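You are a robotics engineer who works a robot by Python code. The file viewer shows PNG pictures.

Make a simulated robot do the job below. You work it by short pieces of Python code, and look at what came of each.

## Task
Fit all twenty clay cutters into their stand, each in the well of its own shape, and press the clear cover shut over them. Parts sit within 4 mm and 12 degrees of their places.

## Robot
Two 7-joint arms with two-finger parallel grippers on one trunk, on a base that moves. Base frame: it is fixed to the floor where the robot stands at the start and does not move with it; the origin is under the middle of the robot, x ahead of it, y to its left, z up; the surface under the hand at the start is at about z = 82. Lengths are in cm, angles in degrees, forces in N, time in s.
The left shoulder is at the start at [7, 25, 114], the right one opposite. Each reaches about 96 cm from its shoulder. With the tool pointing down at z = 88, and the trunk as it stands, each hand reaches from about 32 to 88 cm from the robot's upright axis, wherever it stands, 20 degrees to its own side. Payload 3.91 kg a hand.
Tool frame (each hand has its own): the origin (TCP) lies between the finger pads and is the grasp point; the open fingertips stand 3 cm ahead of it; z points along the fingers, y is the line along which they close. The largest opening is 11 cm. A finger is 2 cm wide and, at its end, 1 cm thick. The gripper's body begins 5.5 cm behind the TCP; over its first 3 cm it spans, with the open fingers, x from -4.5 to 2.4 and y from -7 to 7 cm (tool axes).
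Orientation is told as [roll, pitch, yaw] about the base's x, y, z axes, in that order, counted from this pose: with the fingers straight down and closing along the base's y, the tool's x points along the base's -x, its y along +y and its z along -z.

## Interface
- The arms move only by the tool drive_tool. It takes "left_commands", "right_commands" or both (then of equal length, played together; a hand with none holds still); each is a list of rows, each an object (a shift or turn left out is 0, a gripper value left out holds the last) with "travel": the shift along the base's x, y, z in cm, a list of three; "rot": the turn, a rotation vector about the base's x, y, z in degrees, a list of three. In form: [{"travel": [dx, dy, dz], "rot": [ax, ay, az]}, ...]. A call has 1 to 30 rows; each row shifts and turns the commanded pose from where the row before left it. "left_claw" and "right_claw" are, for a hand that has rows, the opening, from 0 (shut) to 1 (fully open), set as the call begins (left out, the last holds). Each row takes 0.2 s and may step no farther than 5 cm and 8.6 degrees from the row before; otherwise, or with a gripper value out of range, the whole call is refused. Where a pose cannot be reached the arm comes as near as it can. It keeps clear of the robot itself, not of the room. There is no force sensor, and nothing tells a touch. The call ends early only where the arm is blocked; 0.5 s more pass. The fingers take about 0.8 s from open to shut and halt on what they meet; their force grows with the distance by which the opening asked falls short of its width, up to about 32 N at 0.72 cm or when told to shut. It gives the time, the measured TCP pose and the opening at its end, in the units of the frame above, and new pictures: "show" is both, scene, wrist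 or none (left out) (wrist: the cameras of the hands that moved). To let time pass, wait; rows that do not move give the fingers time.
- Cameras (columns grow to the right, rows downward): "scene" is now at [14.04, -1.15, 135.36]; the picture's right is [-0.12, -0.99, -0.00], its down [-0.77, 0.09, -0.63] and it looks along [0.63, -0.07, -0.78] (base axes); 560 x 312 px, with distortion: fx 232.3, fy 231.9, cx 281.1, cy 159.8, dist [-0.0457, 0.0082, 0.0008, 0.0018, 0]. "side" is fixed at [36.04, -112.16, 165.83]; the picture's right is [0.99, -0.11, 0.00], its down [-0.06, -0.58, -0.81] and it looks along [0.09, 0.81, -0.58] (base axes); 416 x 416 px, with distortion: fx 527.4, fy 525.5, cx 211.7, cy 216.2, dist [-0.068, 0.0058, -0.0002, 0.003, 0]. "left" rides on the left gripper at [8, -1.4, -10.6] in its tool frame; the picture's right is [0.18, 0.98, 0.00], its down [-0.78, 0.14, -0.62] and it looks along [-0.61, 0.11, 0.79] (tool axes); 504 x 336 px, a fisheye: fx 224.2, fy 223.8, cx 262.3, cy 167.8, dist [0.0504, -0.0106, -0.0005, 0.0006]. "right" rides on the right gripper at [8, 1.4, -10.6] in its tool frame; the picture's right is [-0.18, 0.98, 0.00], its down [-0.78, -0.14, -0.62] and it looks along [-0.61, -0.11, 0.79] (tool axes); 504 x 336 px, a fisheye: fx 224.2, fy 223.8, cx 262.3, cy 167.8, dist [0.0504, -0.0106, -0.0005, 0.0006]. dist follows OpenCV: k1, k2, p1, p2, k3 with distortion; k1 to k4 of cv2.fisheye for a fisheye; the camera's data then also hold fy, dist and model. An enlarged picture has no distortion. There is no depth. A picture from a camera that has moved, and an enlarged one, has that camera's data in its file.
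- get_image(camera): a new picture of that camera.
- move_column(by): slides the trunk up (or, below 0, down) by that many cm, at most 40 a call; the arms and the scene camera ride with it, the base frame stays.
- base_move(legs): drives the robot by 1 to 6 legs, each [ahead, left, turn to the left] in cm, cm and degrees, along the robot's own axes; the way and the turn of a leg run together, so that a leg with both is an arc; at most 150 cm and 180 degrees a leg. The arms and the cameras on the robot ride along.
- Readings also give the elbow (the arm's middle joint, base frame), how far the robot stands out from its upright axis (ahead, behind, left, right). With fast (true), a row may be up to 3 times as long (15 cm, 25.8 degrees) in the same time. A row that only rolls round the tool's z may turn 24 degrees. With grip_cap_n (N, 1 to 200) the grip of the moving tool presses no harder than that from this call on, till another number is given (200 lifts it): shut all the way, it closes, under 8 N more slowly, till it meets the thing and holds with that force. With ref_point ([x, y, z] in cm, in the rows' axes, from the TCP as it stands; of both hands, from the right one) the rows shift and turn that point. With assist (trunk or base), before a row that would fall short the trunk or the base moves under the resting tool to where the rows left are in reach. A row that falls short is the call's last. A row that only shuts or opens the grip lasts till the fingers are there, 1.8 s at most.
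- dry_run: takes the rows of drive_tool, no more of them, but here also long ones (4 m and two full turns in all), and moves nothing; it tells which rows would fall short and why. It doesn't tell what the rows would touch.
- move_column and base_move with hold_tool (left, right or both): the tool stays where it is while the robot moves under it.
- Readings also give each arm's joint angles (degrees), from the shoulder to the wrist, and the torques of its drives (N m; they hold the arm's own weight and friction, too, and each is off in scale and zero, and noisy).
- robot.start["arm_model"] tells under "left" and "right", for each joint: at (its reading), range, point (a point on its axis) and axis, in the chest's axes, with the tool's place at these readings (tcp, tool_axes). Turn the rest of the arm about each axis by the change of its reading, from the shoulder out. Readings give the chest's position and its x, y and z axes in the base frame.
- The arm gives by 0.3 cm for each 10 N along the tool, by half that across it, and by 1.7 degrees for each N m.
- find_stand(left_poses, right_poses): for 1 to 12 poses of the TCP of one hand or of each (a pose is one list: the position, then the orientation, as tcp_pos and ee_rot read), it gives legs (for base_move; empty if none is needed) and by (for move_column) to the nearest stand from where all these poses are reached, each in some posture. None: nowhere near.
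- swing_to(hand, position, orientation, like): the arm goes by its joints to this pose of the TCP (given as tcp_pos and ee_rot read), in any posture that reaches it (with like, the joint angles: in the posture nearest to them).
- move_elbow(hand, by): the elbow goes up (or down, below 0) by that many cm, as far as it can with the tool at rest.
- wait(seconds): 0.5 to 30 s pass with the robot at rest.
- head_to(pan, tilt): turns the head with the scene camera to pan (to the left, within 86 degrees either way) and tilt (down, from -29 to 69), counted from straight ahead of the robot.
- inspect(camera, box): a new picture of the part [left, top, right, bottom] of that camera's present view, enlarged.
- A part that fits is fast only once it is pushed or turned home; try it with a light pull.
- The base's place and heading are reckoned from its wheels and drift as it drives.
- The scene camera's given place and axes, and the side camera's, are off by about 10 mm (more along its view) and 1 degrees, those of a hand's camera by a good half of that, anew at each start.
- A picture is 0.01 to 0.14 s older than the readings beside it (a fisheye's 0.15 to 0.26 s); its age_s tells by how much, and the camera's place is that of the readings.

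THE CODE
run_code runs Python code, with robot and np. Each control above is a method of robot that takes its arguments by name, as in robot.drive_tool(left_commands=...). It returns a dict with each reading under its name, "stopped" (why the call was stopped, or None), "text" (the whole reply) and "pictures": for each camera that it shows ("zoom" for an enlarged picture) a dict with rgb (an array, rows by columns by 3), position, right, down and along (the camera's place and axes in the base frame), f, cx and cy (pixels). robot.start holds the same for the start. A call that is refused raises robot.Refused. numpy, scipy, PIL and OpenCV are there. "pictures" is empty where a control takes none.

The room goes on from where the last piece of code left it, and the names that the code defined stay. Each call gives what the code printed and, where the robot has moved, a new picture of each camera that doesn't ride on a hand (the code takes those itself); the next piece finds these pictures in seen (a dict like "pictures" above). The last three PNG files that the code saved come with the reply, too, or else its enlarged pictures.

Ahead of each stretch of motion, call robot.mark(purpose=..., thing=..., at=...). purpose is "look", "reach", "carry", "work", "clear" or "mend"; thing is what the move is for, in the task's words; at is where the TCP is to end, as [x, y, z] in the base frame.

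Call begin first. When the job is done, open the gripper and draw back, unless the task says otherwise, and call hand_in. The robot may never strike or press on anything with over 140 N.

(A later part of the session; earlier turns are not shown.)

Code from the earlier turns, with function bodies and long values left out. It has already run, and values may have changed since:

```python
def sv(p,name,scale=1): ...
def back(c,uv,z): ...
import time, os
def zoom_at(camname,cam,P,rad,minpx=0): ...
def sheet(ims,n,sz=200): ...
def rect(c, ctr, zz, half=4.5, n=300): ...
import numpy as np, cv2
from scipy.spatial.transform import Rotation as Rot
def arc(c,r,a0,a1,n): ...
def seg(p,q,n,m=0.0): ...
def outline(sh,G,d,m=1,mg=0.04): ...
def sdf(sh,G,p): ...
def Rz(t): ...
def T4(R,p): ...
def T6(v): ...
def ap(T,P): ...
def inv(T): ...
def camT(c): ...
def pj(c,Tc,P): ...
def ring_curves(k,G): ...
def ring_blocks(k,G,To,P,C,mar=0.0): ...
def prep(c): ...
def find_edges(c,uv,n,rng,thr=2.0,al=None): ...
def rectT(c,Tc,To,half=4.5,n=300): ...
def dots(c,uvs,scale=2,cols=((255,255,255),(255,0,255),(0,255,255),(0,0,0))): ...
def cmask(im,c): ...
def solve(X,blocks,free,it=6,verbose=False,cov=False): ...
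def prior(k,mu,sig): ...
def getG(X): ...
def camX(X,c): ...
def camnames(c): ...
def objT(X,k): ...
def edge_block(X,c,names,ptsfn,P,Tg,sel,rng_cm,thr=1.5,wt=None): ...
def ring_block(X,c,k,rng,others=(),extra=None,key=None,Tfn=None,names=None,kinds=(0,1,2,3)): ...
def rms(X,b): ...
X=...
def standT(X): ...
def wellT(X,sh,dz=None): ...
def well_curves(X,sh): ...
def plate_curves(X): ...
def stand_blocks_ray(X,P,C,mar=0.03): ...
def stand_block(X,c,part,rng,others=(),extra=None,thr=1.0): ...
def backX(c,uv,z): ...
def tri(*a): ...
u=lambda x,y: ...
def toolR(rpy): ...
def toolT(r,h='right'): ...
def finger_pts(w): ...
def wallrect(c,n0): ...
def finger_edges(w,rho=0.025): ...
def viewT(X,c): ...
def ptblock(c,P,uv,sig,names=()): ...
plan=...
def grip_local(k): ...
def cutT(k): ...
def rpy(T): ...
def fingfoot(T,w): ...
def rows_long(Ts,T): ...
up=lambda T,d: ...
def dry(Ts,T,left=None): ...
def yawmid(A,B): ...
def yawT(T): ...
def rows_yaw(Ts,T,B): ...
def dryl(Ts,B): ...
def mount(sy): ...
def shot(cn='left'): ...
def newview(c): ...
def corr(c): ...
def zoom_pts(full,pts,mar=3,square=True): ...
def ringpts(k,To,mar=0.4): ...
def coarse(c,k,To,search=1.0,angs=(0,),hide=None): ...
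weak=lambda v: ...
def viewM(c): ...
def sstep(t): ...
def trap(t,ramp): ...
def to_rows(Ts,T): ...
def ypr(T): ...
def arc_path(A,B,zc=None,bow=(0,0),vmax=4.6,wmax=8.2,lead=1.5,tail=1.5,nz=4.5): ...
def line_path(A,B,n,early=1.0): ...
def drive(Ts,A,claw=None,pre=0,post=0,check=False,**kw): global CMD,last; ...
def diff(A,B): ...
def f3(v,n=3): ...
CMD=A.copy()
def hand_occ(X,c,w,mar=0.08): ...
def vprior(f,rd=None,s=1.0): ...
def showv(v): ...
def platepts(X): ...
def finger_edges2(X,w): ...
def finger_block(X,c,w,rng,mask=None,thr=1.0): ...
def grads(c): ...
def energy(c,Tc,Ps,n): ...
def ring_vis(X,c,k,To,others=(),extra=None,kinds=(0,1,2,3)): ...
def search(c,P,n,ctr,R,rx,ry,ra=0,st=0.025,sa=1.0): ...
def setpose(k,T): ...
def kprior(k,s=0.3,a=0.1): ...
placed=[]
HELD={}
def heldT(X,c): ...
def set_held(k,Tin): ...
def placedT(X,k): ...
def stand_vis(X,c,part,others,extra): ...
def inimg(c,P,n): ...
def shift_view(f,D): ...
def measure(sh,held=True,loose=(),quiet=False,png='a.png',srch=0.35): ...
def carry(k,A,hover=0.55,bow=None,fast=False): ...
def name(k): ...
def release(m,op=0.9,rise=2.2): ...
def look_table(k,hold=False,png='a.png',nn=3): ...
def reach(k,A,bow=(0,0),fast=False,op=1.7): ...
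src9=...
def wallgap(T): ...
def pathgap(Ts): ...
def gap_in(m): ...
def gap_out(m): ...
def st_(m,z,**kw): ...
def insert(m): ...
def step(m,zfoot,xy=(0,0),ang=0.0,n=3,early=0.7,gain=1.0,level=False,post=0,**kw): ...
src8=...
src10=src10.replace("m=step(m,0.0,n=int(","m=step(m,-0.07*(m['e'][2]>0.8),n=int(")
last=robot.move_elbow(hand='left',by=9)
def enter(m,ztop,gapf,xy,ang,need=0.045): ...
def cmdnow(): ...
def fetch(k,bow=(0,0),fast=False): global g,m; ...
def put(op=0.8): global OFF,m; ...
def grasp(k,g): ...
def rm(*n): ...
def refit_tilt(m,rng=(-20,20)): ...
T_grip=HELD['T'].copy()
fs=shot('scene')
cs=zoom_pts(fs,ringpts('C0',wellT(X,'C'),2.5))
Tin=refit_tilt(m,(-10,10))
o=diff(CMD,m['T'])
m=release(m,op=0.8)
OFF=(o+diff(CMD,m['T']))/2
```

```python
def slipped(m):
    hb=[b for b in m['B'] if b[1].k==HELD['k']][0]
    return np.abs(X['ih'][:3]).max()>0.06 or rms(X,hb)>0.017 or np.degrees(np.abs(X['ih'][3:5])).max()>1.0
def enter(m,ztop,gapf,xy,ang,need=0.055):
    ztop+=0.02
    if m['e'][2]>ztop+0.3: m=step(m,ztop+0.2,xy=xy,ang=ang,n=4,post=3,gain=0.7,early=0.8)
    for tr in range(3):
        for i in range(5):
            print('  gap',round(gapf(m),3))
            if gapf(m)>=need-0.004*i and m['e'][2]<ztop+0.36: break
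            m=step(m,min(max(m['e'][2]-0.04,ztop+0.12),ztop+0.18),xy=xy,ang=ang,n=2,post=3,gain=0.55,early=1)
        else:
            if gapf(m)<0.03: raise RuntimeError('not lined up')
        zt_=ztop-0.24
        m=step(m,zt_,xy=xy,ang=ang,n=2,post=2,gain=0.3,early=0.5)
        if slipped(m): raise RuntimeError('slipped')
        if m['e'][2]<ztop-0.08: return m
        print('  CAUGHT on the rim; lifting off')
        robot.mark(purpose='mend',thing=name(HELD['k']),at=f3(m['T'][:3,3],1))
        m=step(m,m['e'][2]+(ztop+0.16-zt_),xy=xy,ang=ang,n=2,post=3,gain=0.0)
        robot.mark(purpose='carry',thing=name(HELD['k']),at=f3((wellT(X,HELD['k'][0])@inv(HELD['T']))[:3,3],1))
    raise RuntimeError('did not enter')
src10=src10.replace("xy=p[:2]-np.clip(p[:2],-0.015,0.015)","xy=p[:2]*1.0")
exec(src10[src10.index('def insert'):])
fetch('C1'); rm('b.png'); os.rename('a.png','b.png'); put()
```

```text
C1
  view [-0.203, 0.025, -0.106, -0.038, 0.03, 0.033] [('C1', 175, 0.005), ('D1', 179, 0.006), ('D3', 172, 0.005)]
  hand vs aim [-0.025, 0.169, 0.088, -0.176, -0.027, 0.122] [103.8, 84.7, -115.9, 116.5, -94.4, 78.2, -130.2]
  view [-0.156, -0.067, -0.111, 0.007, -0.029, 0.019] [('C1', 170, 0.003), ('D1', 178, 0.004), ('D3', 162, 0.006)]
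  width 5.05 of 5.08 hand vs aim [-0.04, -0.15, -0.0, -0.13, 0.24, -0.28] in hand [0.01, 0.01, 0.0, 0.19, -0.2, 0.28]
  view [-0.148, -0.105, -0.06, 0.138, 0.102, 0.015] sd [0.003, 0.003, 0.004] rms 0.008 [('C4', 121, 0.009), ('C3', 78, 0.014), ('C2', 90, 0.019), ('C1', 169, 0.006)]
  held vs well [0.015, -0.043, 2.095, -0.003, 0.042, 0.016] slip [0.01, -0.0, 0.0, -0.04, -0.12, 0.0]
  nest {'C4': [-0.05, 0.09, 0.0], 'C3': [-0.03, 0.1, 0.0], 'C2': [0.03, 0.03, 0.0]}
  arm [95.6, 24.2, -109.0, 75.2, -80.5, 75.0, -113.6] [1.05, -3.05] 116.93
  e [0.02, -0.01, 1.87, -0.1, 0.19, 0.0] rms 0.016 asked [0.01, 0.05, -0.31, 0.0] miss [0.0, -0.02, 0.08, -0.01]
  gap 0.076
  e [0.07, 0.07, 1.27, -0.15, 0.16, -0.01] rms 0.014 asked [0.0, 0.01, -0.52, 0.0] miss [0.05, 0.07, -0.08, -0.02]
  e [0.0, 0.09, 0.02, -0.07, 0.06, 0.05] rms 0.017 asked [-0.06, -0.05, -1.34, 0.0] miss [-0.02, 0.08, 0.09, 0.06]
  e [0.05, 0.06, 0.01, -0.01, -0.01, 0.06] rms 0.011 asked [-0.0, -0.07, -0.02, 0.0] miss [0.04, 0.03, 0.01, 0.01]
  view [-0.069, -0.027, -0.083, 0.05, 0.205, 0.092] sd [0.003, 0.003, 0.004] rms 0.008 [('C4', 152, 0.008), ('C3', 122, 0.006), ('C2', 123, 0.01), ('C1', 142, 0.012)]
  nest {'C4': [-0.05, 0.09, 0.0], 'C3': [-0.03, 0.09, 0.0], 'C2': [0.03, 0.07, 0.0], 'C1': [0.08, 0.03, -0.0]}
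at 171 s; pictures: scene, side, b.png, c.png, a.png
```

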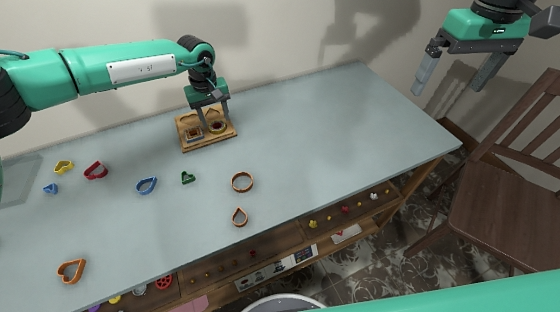

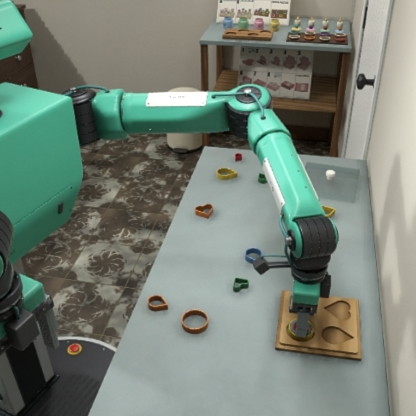

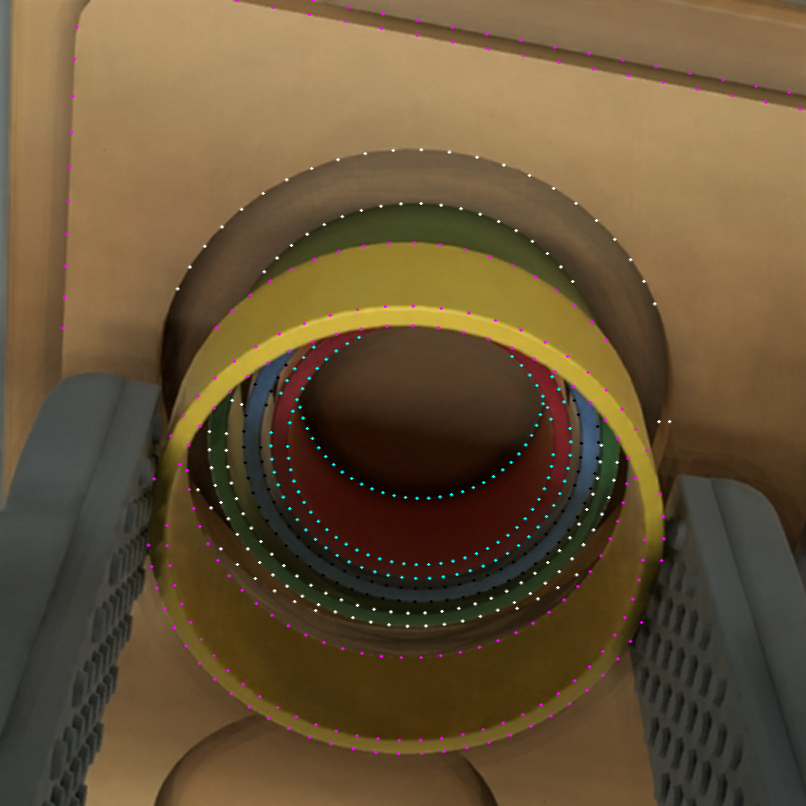

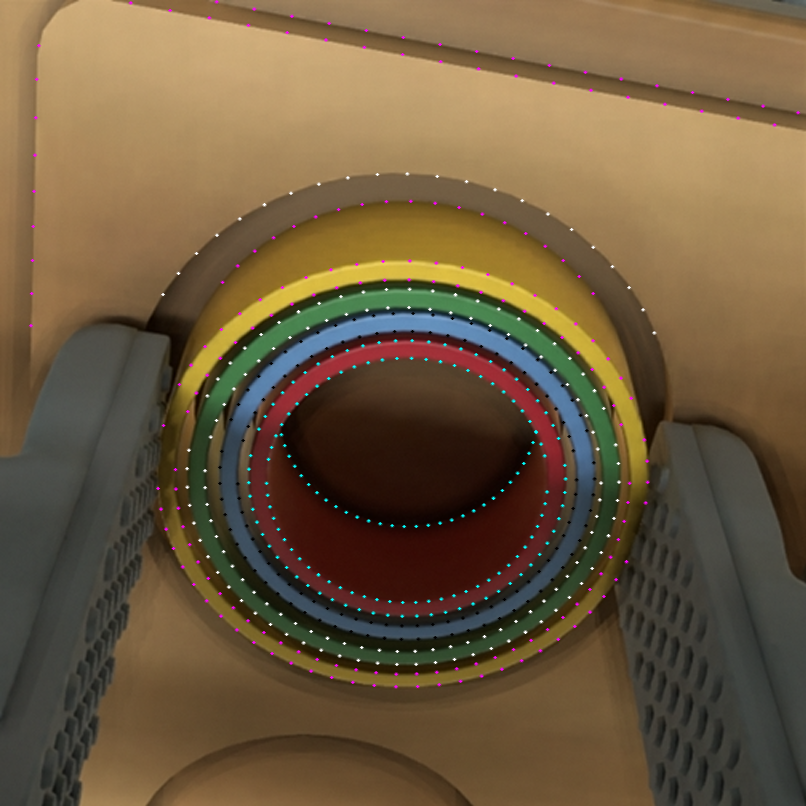

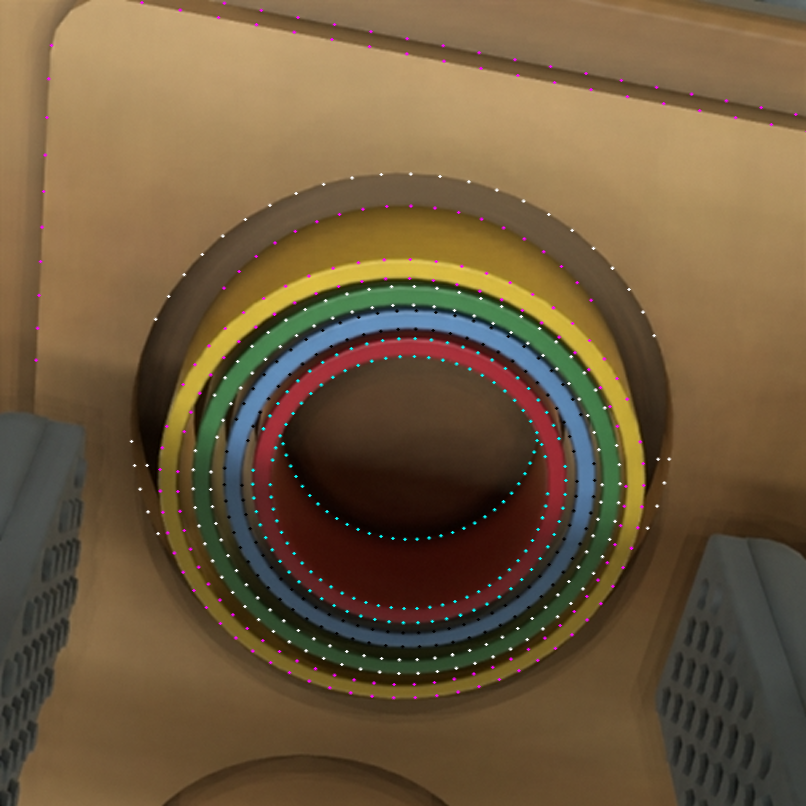

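```python
fetch('C0'); rm('b.png'); os.rename('a.png','b.png'); put(0.7)
```

```text
C0
  view [-0.116, -0.099, -0.126, -0.04, 0.032, 0.089] [('C0', 173, 0.006), ('H4', 152, 0.014)]
  hand vs aim [-0.113, -0.141, 0.086, -0.513, 0.029, -0.268] [99.4, 26.3, -111.6, 113.5, -89.5, 70.2, -77.0]
  view [0.005, 0.146, -0.024, -0.046, -0.111, 0.108] [('C0', 172, 0.008), ('H4', 152, 0.015)]
  width 5.66 of 5.68 hand vs aim [-0.04, 0.12, -0.05, 0.54, -0.13, 0.2] in hand [0.12, -0.01, 0.05, -0.55, -0.03, -0.2]
  view [-0.138, -0.085, -0.087, 0.083, 0.155, 0.079] sd [0.003, 0.003, 0.004] rms 0.008 [('C4', 149, 0.009), ('C3', 101, 0.011), ('C2', 83, 0.014), ('C1', 89, 0.019), ('C0', 172, 0.007)]
  held vs well [0.027, -0.153, 2.043, -0.2, -0.176, -0.016] slip [0.01, 0.0, 0.0, -0.05, -0.2, 0.0]
  nest {'C4': [-0.05, 0.09, 0.0], 'C3': [-0.03, 0.09, 0.0], 'C2': [0.04, 0.07, 0.0], 'C1': [0.08, 0.03, -0.0]}
  arm [95.8, 23.7, -109.3, 75.3, -80.7, 75.3, -112.6] [0.99, -2.65] 117.32
  e [0.03, 0.05, 1.92, -0.32, -0.03, -0.04] rms 0.018 asked [0.04, 0.13, -0.26, 0.0] miss [-0.03, 0.08, 0.14, -0.02]
  gap 0.056
  e [-0.04, -0.02, 1.34, -0.15, -0.03, -0.04] rms 0.018 asked [0.02, -0.01, -0.58, 0.0] miss [-0.08, -0.06, -0.01, -0.0]
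  e [0.02, 0.05, 0.83, -0.22, 0.09, -0.02] rms 0.01 asked [0.03, 0.01, -0.53, 0.0] miss [0.03, 0.06, 0.02, 0.02]
  gap 0.062
  e [0.04, 0.01, 0.39, -0.28, 0.0, -0.02] rms 0.009 asked [-0.01, -0.02, -0.46, 0.0] miss [0.02, -0.03, 0.02, 0.0]
  e [0.07, 0.03, 0.03, -0.26, 0.07, -0.0] rms 0.015 asked [-0.03, -0.0, -0.38, 0.0] miss [0.07, 0.03, 0.03, 0.01]
  view [0.014, -0.009, -0.081, 0.037, 0.132, 0.051] sd [0.003, 0.003, 0.004] rms 0.007 [('C4', 154, 0.007), ('C3', 123, 0.006), ('C2', 122, 0.01), ('C1', 122, 0.007), ('C0', 137, 0.013)]
  nest {'C4': [-0.05, 0.09, 0.0], 'C3': [-0.03, 0.09, 0.0], 'C2': [0.03, 0.07, 0.0], 'C1': [0.05, 0.02, -0.0], 'C0': [0.09, 0.04, -0.0]}
at 187 s; pictures: scene, side, b.png, c.png, a.png
```

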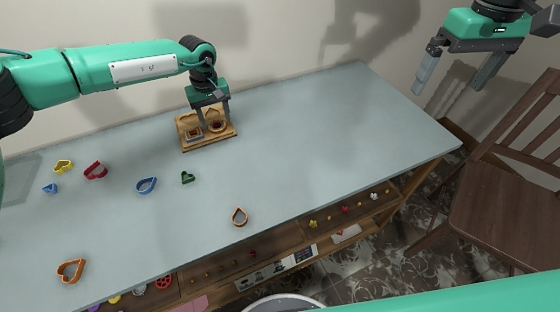

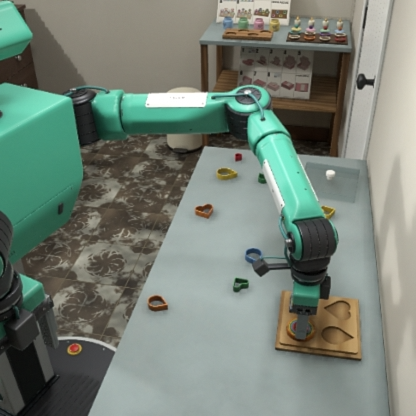

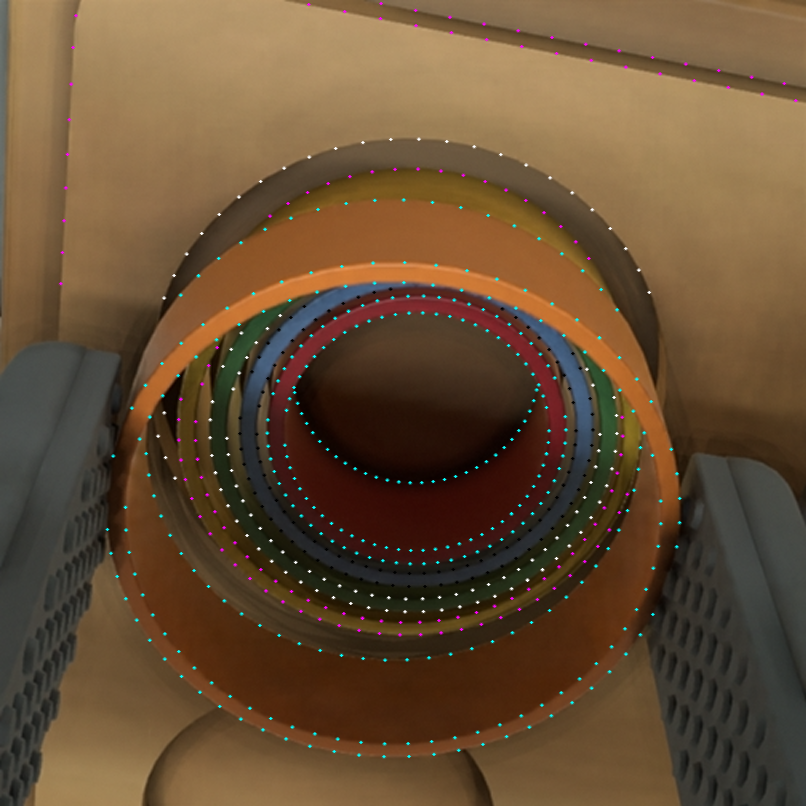

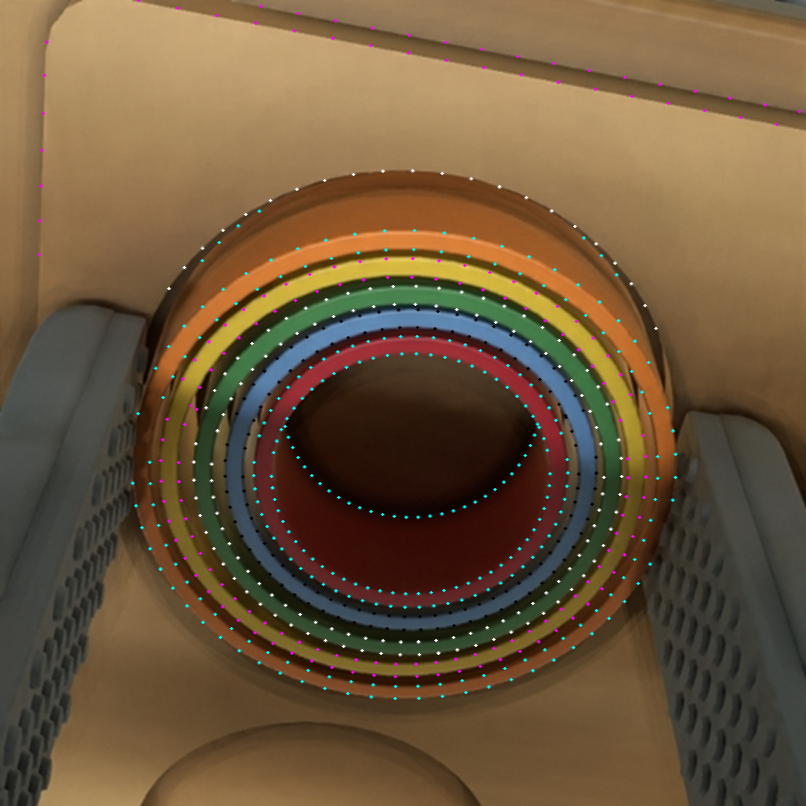

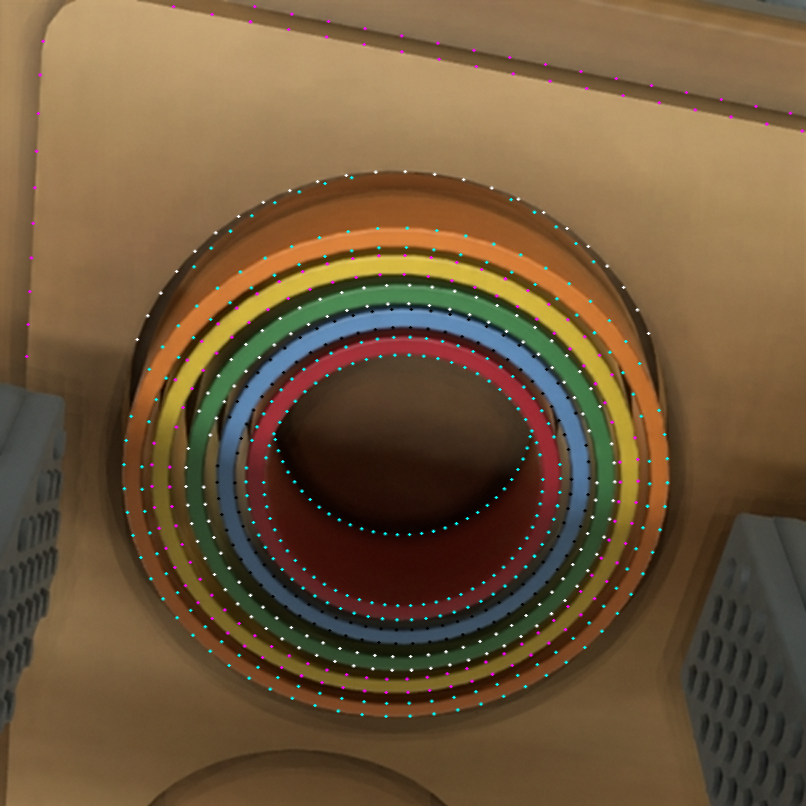

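```python
plan.update(D4=(0,0),D3=(0,0))
_drive=drive
def drive(Ts,A,**kw):
    if len(Ts)>5:
        gp=pathgap(Ts); assert min(gp)>0.9,gp
        kw['check']=True
    return _drive(Ts,A,**kw)
src8=src8.replace("dict(wmax=11)","dict(wmax=12.2)"); exec(src8)
src9=src9.replace("dict(wmax=11)","dict(wmax=12.2)"); _g=grasp; exec(src9); grasp=_g
fetch('D4',fast=True)
```

```text
D4
  view [-0.179, -0.02, -0.049, 0.126, 0.203, -0.08] [('D4', 177, 0.017)]
  hand vs aim [-0.138, 0.035, 0.049, -0.085, 0.339, -0.356] [118.5, 120.2, -112.4, 96.2, -103.3, 94.2, 65.5]
  view [-0.002, -0.095, -0.122, 0.029, -0.086, -0.024] [('D4', 173, 0.006)]
  width 2.37 of 2.38 hand vs aim [-0.04, 0.05, -0.09, -0.14, -0.12, 0.15] in hand [-0.2, -0.0, 0.09, -0.18, 0.05, 0.17]
  view [0.067, -0.092, -0.002, 0.12, 0.097, 0.099] sd [0.002, 0.002, 0.002] rms 0.01 [('D4', 171, 0.005)]
  held vs well [-0.089, -0.178, 1.246, -0.024, -0.088, 0.012] slip [-0.0, -0.0, 0.0, 0.04, -0.04, -0.07]
  arm [93.1, 18.4, -108.6, 57.2, -78.1, 76.7, -125.4] [-0.27, -2.34] 115.09
at 203 s; pictures: scene, side, b.png, a.png
```

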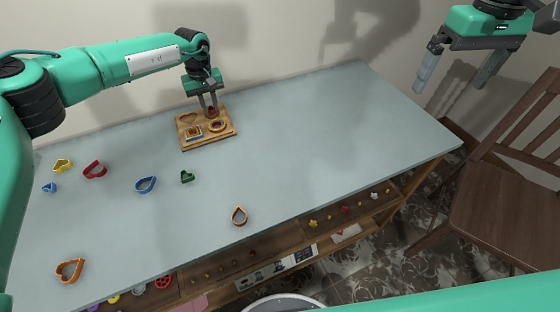

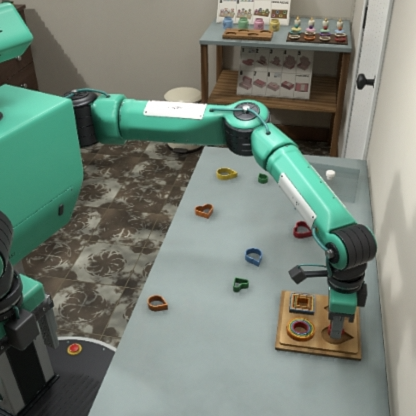

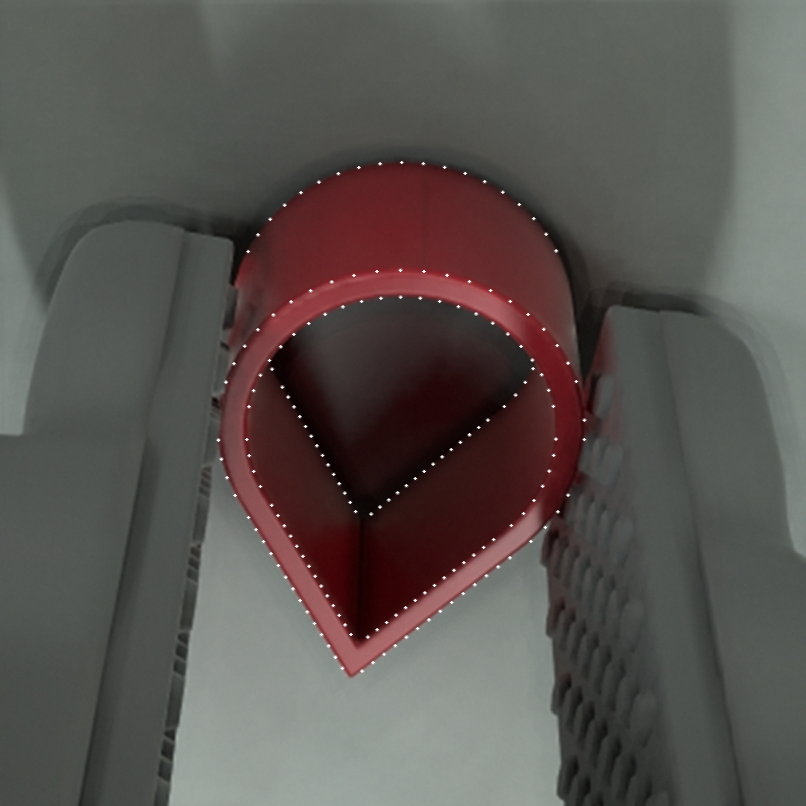

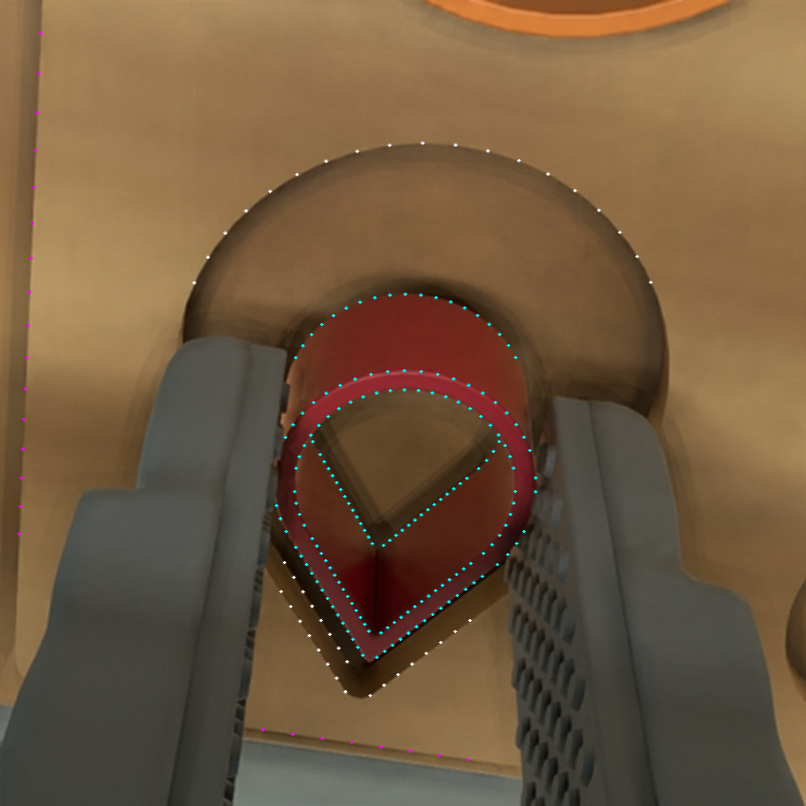

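```python
put(); os.rename('a.png','d.png'); fetch('D3'); rm('c.png')
```

```text
e [-0.04, 0.09, 0.03, 0.05, -0.19, 0.03] rms 0.006 asked [0.07, 0.14, -1.32, -0.01] miss [-0.03, 0.12, 0.1, 0.01]
  e [-0.04, 0.09, 0.03, 0.08, -0.09, 0.01] rms 0.006 asked [0.04, -0.07, -0.04, -0.02] miss [-0.03, 0.07, 0.03, 0.03]
  e [-0.04, 0.09, 0.03, 0.09, -0.09, -0.01] rms 0.006 asked [0.03, -0.07, -0.03, -0.01] miss [-0.03, 0.07, 0.03, 0.01]
  e [-0.04, 0.08, 0.03, 0.06, -0.03, 0.07] rms 0.005 asked [0.03, -0.07, -0.03, 0.01] miss [-0.03, 0.07, 0.03, 0.05]
  view [-0.095, -0.005, -0.241, 0.004, 0.195, -0.009] sd [0.002, 0.002, 0.002] rms 0.01 [('D4', 177, 0.008)]
  nest {'D4': [-0.02, 0.07, -0.26]}
D3
  view [-0.166, -0.047, -0.29, 0.031, 0.018, -0.026] [('D3', 178, 0.011)]
  hand vs aim [-0.144, -0.062, -0.093, -0.023, 0.178, -0.129] [112.4, 103.1, -118.0, 100.8, -96.1, 84.8, -38.5]
  view [-0.045, -0.007, -0.117, -0.002, 0.015, -0.094] [('D3', 175, 0.015)]
  width 2.96 of 2.98 hand vs aim [-0.03, -0.11, 0.04, -0.02, -0.13, -0.2] in hand [0.1, 0.02, -0.04, 0.12, -0.06, -0.88]
  view [-0.14, -0.078, -0.12, 0.143, 0.205, -0.044] sd [0.002, 0.002, 0.003] rms 0.009 [('D4', 116, 0.011), ('D3', 175, 0.006)]
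  held vs well [0.15, -0.276, 2.081, -0.124, -0.29, 0.308] slip [-0.0, -0.01, 0.0, -0.04, -0.0, 0.45]
  nest {'D4': [-0.02, 0.07, -0.24]}
  arm [93.6, 18.8, -107.9, 57.8, -78.2, 77.2, -124.3] [-0.8, -2.53] 116.1
at 222 s; pictures: scene, side, d.png, b.png, a.png
```

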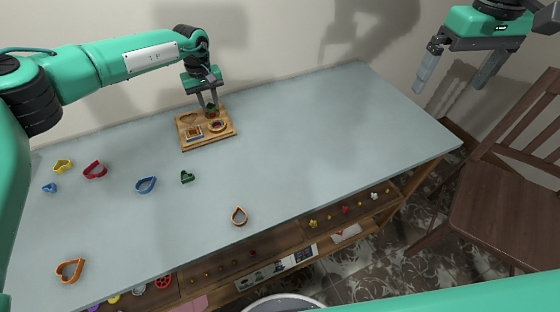

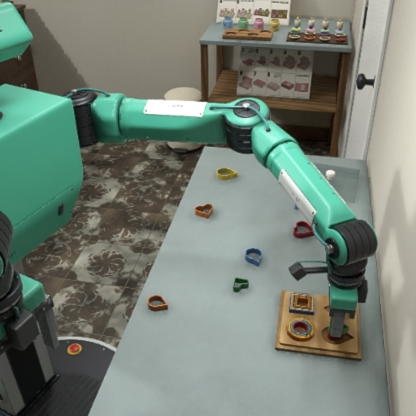

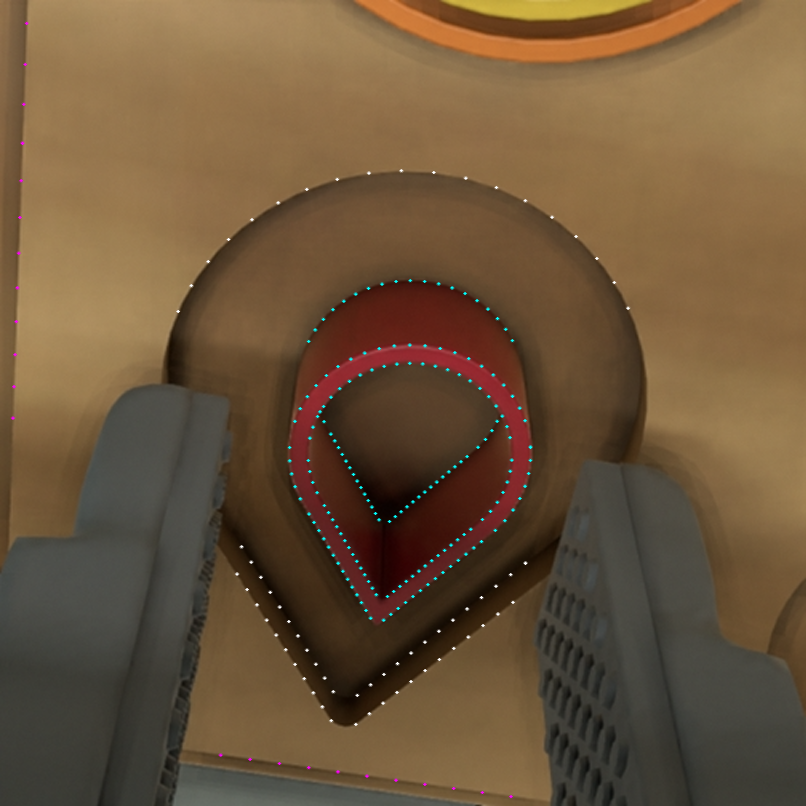

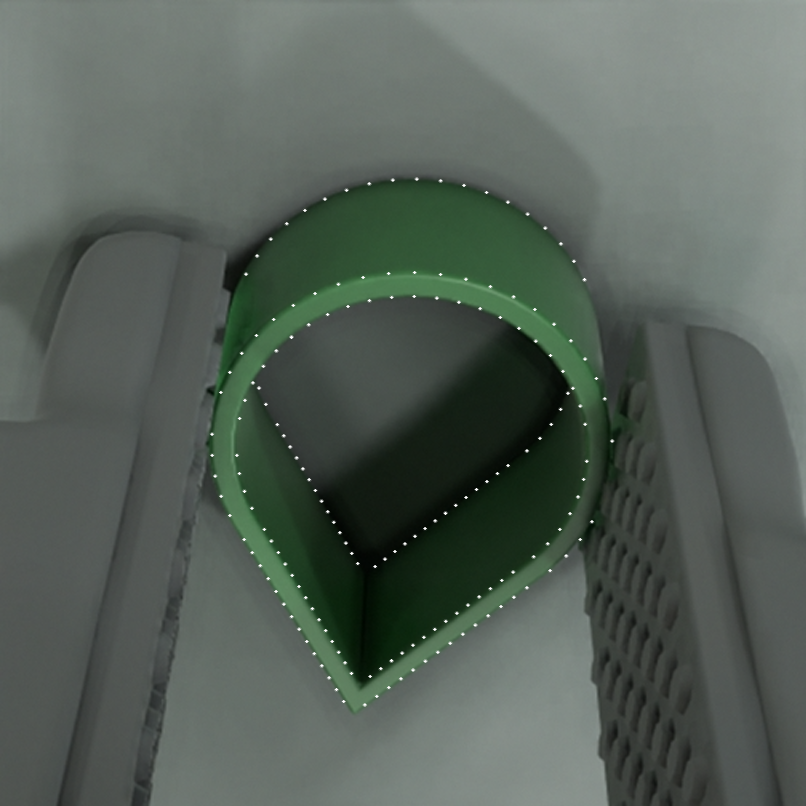

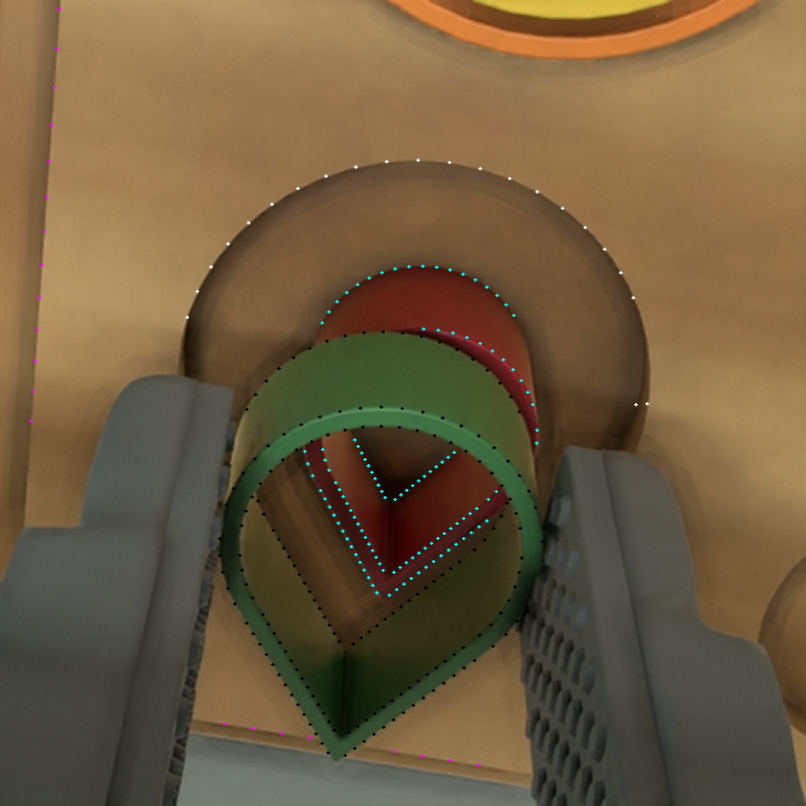

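```python
def insert(m):
    global OFF
    k=HELD['k']; G=getG(X); sh=k[0]; offs=[]
    if k[1]!='4':
        p=X['p'+sh+str(int(k[1])+1)]
        m=enter(m,G['h'],gap_in,p[:2]*1.0,np.degrees(p[2])); offs.append(diff(CMD,m['T']))
    if k[1]=='0': m=enter(m,X['sg'][1],gap_out,(0,0),0.0); offs.append(diff(CMD,m['T']))
    m=step(m,-0.04*(m['e'][2]>0.8),n=int(max(2,np.ceil(m['e'][2]/0.3))),post=2,gain=0.7); offs.append(diff(CMD,m['T'])*[1,1,1,1,1,1]-[0,0,0.05,0,0,0])
    if k[1]!='0' and (np.abs(m['e'][:2]).max()>0.13 or (sh!='C' and abs(m['e'][5])>2)): m=step(m,m['e'][2]+0.03,n=2,post=2,gain=0.8)
    if m['e'][2]>0.14: m=step(m,0.03,n=1,post=2,gain=0.5)
    globals()['m']=m; OFF=np.mean(offs,0)
    if m['e'][2]>0.16 or slipped(m): raise RuntimeError('not down')
    return m
def put(op=0.8):
    global m
    m=insert(m); os.rename('a.png','c.png'); m=release(m,op=op)
rm('d.png','b.png')
put(); os.rename('a.png','d.png'); fetch('D2'); rm('c.png')
```

```text
e [0.03, 0.12, 1.98, -0.08, -0.31, 0.34] rms 0.009 asked [-0.12, 0.24, -0.3, -0.27] miss [0.0, 0.16, 0.2, 0.28]
  gap 0.037
  e [0.07, 0.1, 1.83, -0.06, -0.3, -0.16] rms 0.008 asked [-0.03, -0.03, -0.22, -0.22] miss [0.06, 0.01, 0.06, -0.28]
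  gap 0.019
  e [0.1, 0.07, 1.61, -0.01, -0.08, -0.22] rms 0.01 asked [-0.05, -0.02, -0.06, -0.03] miss [0.08, -0.01, -0.16, 0.05]
  gap -0.006
  e [-0.07, 0.09, 1.73, -0.06, -0.07, -0.33] rms 0.008 asked [-0.07, -0.0, 0.1, -0.01] miss [-0.1, 0.02, 0.02, 0.0]
  gap 0.078
  e [-0.1, 0.06, 1.24, -0.17, 0.08, -0.24] rms 0.008 asked [0.01, -0.0, -0.38, 0.02] miss [-0.04, -0.02, -0.11, -0.0]
  e [-0.13, 0.05, 0.02, -0.1, -0.25, -0.1] rms 0.02 asked [0.07, -0.04, -1.28, 0.12] miss [-0.11, 0.03, 0.06, -0.11]
  e [-0.01, 0.02, 0.01, -0.11, -0.23, -0.1] rms 0.013 asked [0.11, -0.04, 0.03, 0.06] miss [0.02, 0.01, -0.04, -0.05]
  view [-0.01, 0.035, -0.098, 0.097, 0.137, 0.074] sd [0.002, 0.002, 0.002] rms 0.009 [('D4', 158, 0.007), ('D3', 142, 0.013)]
  nest {'D4': [-0.08, 0.06, -0.07], 'D3': [0.0, 0.04, -0.3]}
D2
  view [-0.033, -0.047, -0.108, 0.002, 0.118, 0.138] [('D2', 178, 0.007), ('H4', 156, 0.014)]
  hand vs aim [-0.093, 0.078, 0.07, -0.081, -0.266, 0.06] [100.7, 26.8, -113.6, 130.3, -95.2, 69.7, -73.5]
  search [2.995, 0.175, 0.0, 0.0] 2.24
  view [0.152, 0.044, -0.188, 0.022, 0.023, -0.115] [('D2', 177, 0.005), ('H4', 156, 0.014)]
  width 3.58 of 3.58 hand vs aim [0.1, 0.1, 0.11, 0.06, 0.2, -0.04] in hand [0.11, 0.0, -0.11, 0.05, -0.2, 0.19]
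  view [-0.011, 0.116, -0.115, 0.104, 0.162, 0.039] sd [0.002, 0.002, 0.003] rms 0.009 [('D4', 100, 0.01), ('D3', 97, 0.015), ('D2', 178, 0.007)]
  held vs well [0.098, 0.155, 2.255, -0.063, 0.187, -0.035] slip [-0.0, -0.0, -0.0, 0.17, -0.01, 0.1]
  nest {'D4': [-0.09, 0.06, -0.07], 'D3': [0.0, 0.04, -0.28]}
  arm [93.4, 19.1, -107.7, 57.7, -78.0, 77.4, -125.8] [1.61, -3.4] 115.87
at 241 s; pictures: scene, side, d.png, b.png, a.png
```

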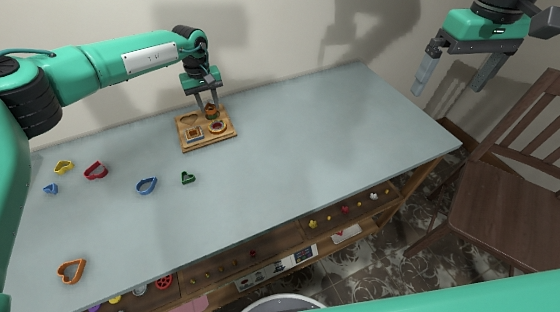

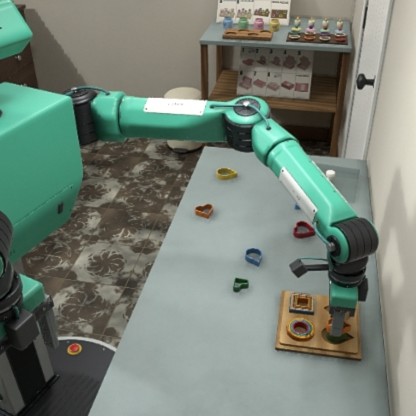

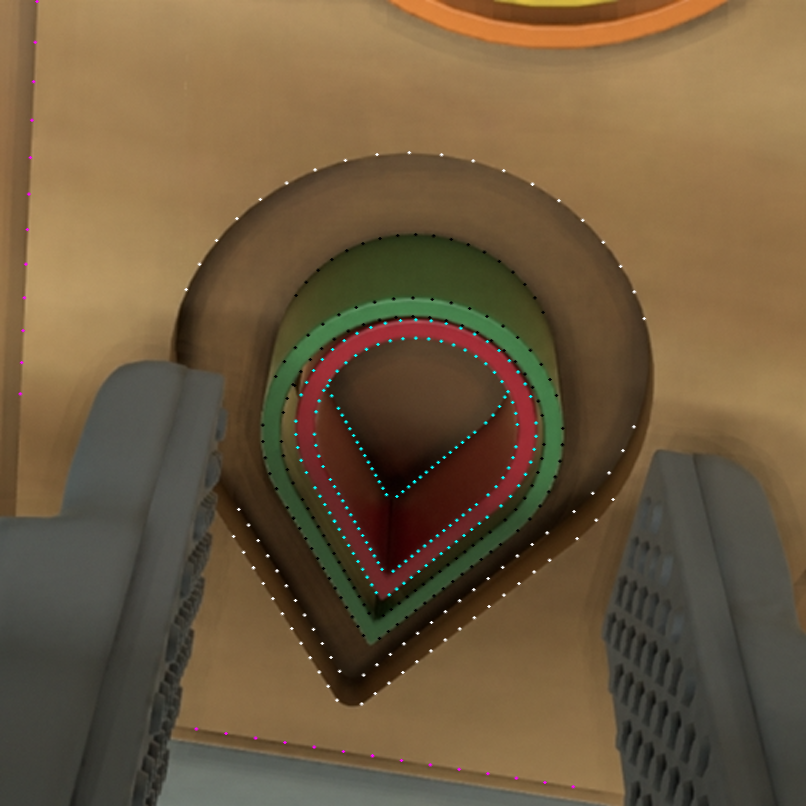

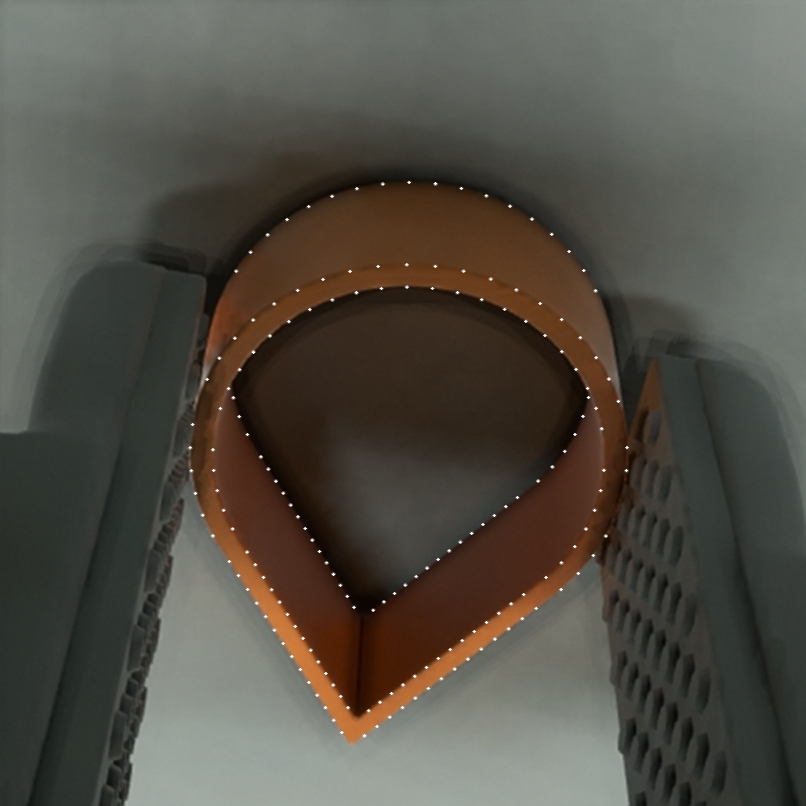

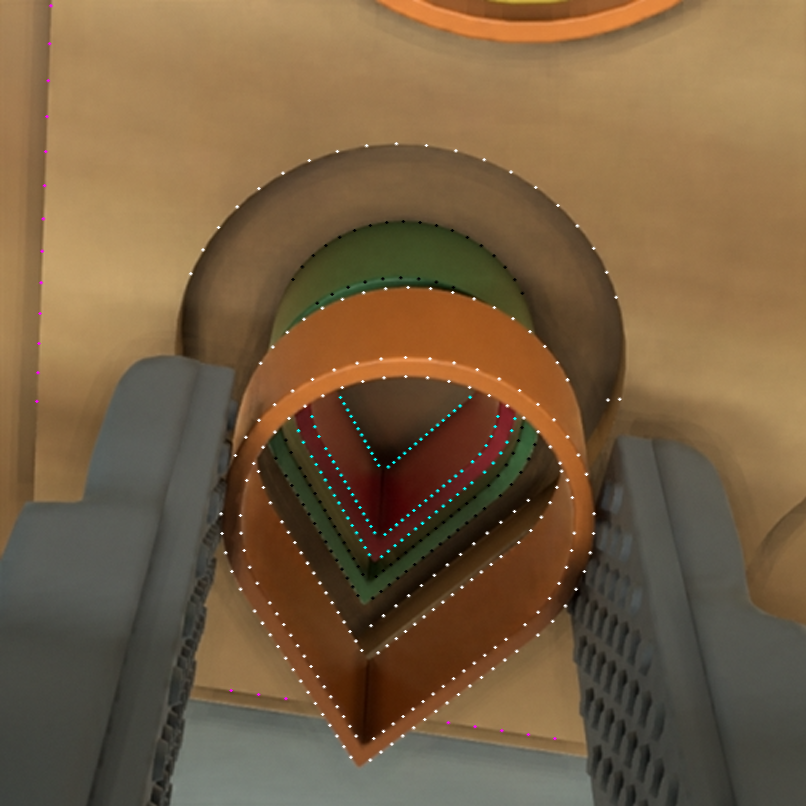

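```python
def side_check(m,png='b.png'):
    k=HELD['k']; sh=k[0]; fs=shot('side'); v=newview(fs); fs['tcp']=standT(X)[:3,3].copy(); W=last['left_grip_width']
    c=zoom_pts(fs,np.r_[platepts(X),ringpts(k,m['H'])]); c2=zoom_pts(fs,np.r_[ringpts(sh+'0',wellT(X,sh),1.0),ringpts(k,m['H'])])
    oc=hand_occ(X,m['f'],W,0.25); X['sh']=np.zeros(3); Hn=m['H']; Tf=lambda X:Hn@T4(np.eye(3),X['sh'])
    pl=lambda skip=None:[(j,placedT(X,j)) for j in placed if j!=skip]; ex=lambda P,C:oc(P,C)|stand_blocks_ray(X,P,C)
    pv=prior(v,np.zeros(6),[.2,.2,.2,.002,.002,.002])
    for rng in(0.12,0.08,0.06):
        B=[stand_block(X,cc,p,rng,pl()+[(k,Hn)],oc) for p in 'SCHDP' for cc in(c,c2)]; B=[b for b in B if b]; solve(X,B+[pv],[v],it=4)
    for rng in(0.1,0.07,0.06):
        b=ring_block(X,c2,k,rng,pl(),ex,Tfn=Tf,names=['sh']); sd=solve(X,[b,prior('sh',np.zeros(3),[.3,.012,.3])],['sh'],it=5,cov=True)
    print('  side: view',showv(v)[:3],'held is off by',f3(X['sh']),'sd',f3(sd['sh']),len(b[1].I),round(rms(X,b),3))
    if png: sv(dots(c2,[b[1].uv]+[x[1].uv for x in B if x[1].c is c2],2),png)
rm('d.png'); side_check(m)
```

```text
side: view [-0.01, -0.014, 0.022] held is off by [-0.006, -0.001, -0.011] sd [0.004, 0.012, 0.013] 64 0.009
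at 241 s; pictures: b.png
```

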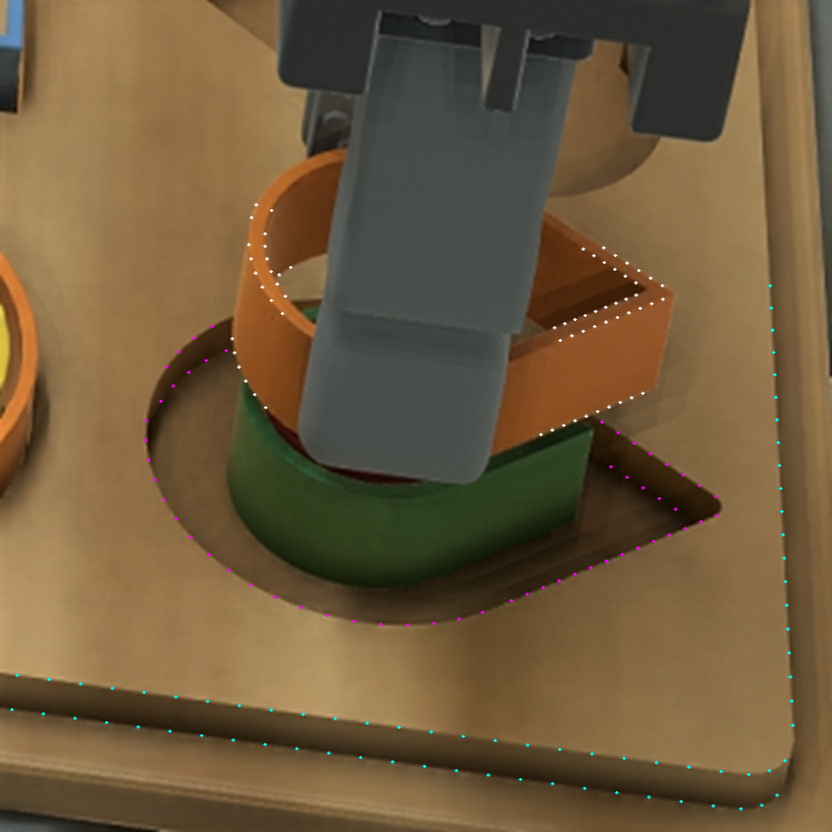

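```python
plan.update(D1=(15,0),D0=(15,0))
put(); os.rename('a.png','d.png'); fetch('D1'); rm('c.png'); side_check(m)
```

```text
e [-0.13, -0.03, 1.88, -0.2, 0.2, -0.17] rms 0.01 asked [-0.07, -0.08, -0.47, -0.12] miss [-0.15, -0.1, 0.09, 0.15]
  gap -0.019
  e [0.03, 0.01, 1.74, -0.15, 0.12, -0.21] rms 0.007 asked [0.07, 0.04, -0.11, -0.04] miss [0.09, -0.0, -0.02, 0.04]
  gap 0.067
  e [-0.12, 0.03, 1.22, -0.17, 0.09, -0.16] rms 0.009 asked [-0.01, 0.01, -0.4, -0.02] miss [-0.15, 0.01, -0.13, 0.01]
  e [0.03, 0.05, 0.02, -0.18, -0.11, -0.01] rms 0.008 asked [0.08, -0.02, -1.26, 0.08] miss [0.06, 0.04, 0.06, -0.08]
  view [-0.111, -0.025, -0.399, 0.005, 0.203, 0.027] sd [0.002, 0.002, 0.002] rms 0.01 [('D4', 158, 0.007), ('D3', 124, 0.01), ('D2', 141, 0.012)]
  nest {'D4': [-0.08, 0.05, -0.03], 'D3': [0.01, 0.03, -0.2], 'D2': [0.04, 0.05, -0.12]}
D1
  view [0.0, -0.021, -0.174, -0.072, -0.02, 0.089] [('D1', 177, 0.006), ('H0', 178, 0.014), ('H2', 110, 0.011)]
  hand vs aim [-0.133, -0.004, 0.007, -0.075, -0.23, 0.389] [101.7, 62.2, -115.7, 116.4, -92.3, 73.6, -155.9]
  view [0.06, -0.059, -0.092, -0.098, -0.116, -0.011] [('D1', 176, 0.005), ('H0', 175, 0.011)]
  width 4.15 of 4.18 hand vs aim [0.25, -0.11, 0.04, -0.01, -0.01, -0.25] in hand [-0.21, -0.06, -0.04, -0.01, 0.02, -0.37]
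  view [-0.198, -0.083, -0.159, 0.072, 0.143, 0.094] sd [0.002, 0.002, 0.003] rms 0.008 [('D4', 132, 0.006), ('D3', 87, 0.007), ('D2', 96, 0.012), ('D1', 176, 0.007)]
  held vs well [-0.102, -0.068, 2.264, 0.086, 0.056, 0.119] slip [-0.01, -0.0, -0.0, 0.02, 0.0, 0.11]
  nest {'D4': [-0.08, 0.05, -0.07], 'D3': [0.0, 0.03, -0.17], 'D2': [0.04, 0.05, -0.14]}
  arm [94.0, 18.5, -109.1, 57.3, -77.2, 76.9, -110.1] [0.14, -3.28] 116.32
  side: view [-0.007, -0.01, 0.015] held is off by [-0.0, -0.0, -0.014] sd [0.004, 0.012, 0.013] 64 0.007
at 259 s; pictures: scene, side, d.png, a.png, b.png
```

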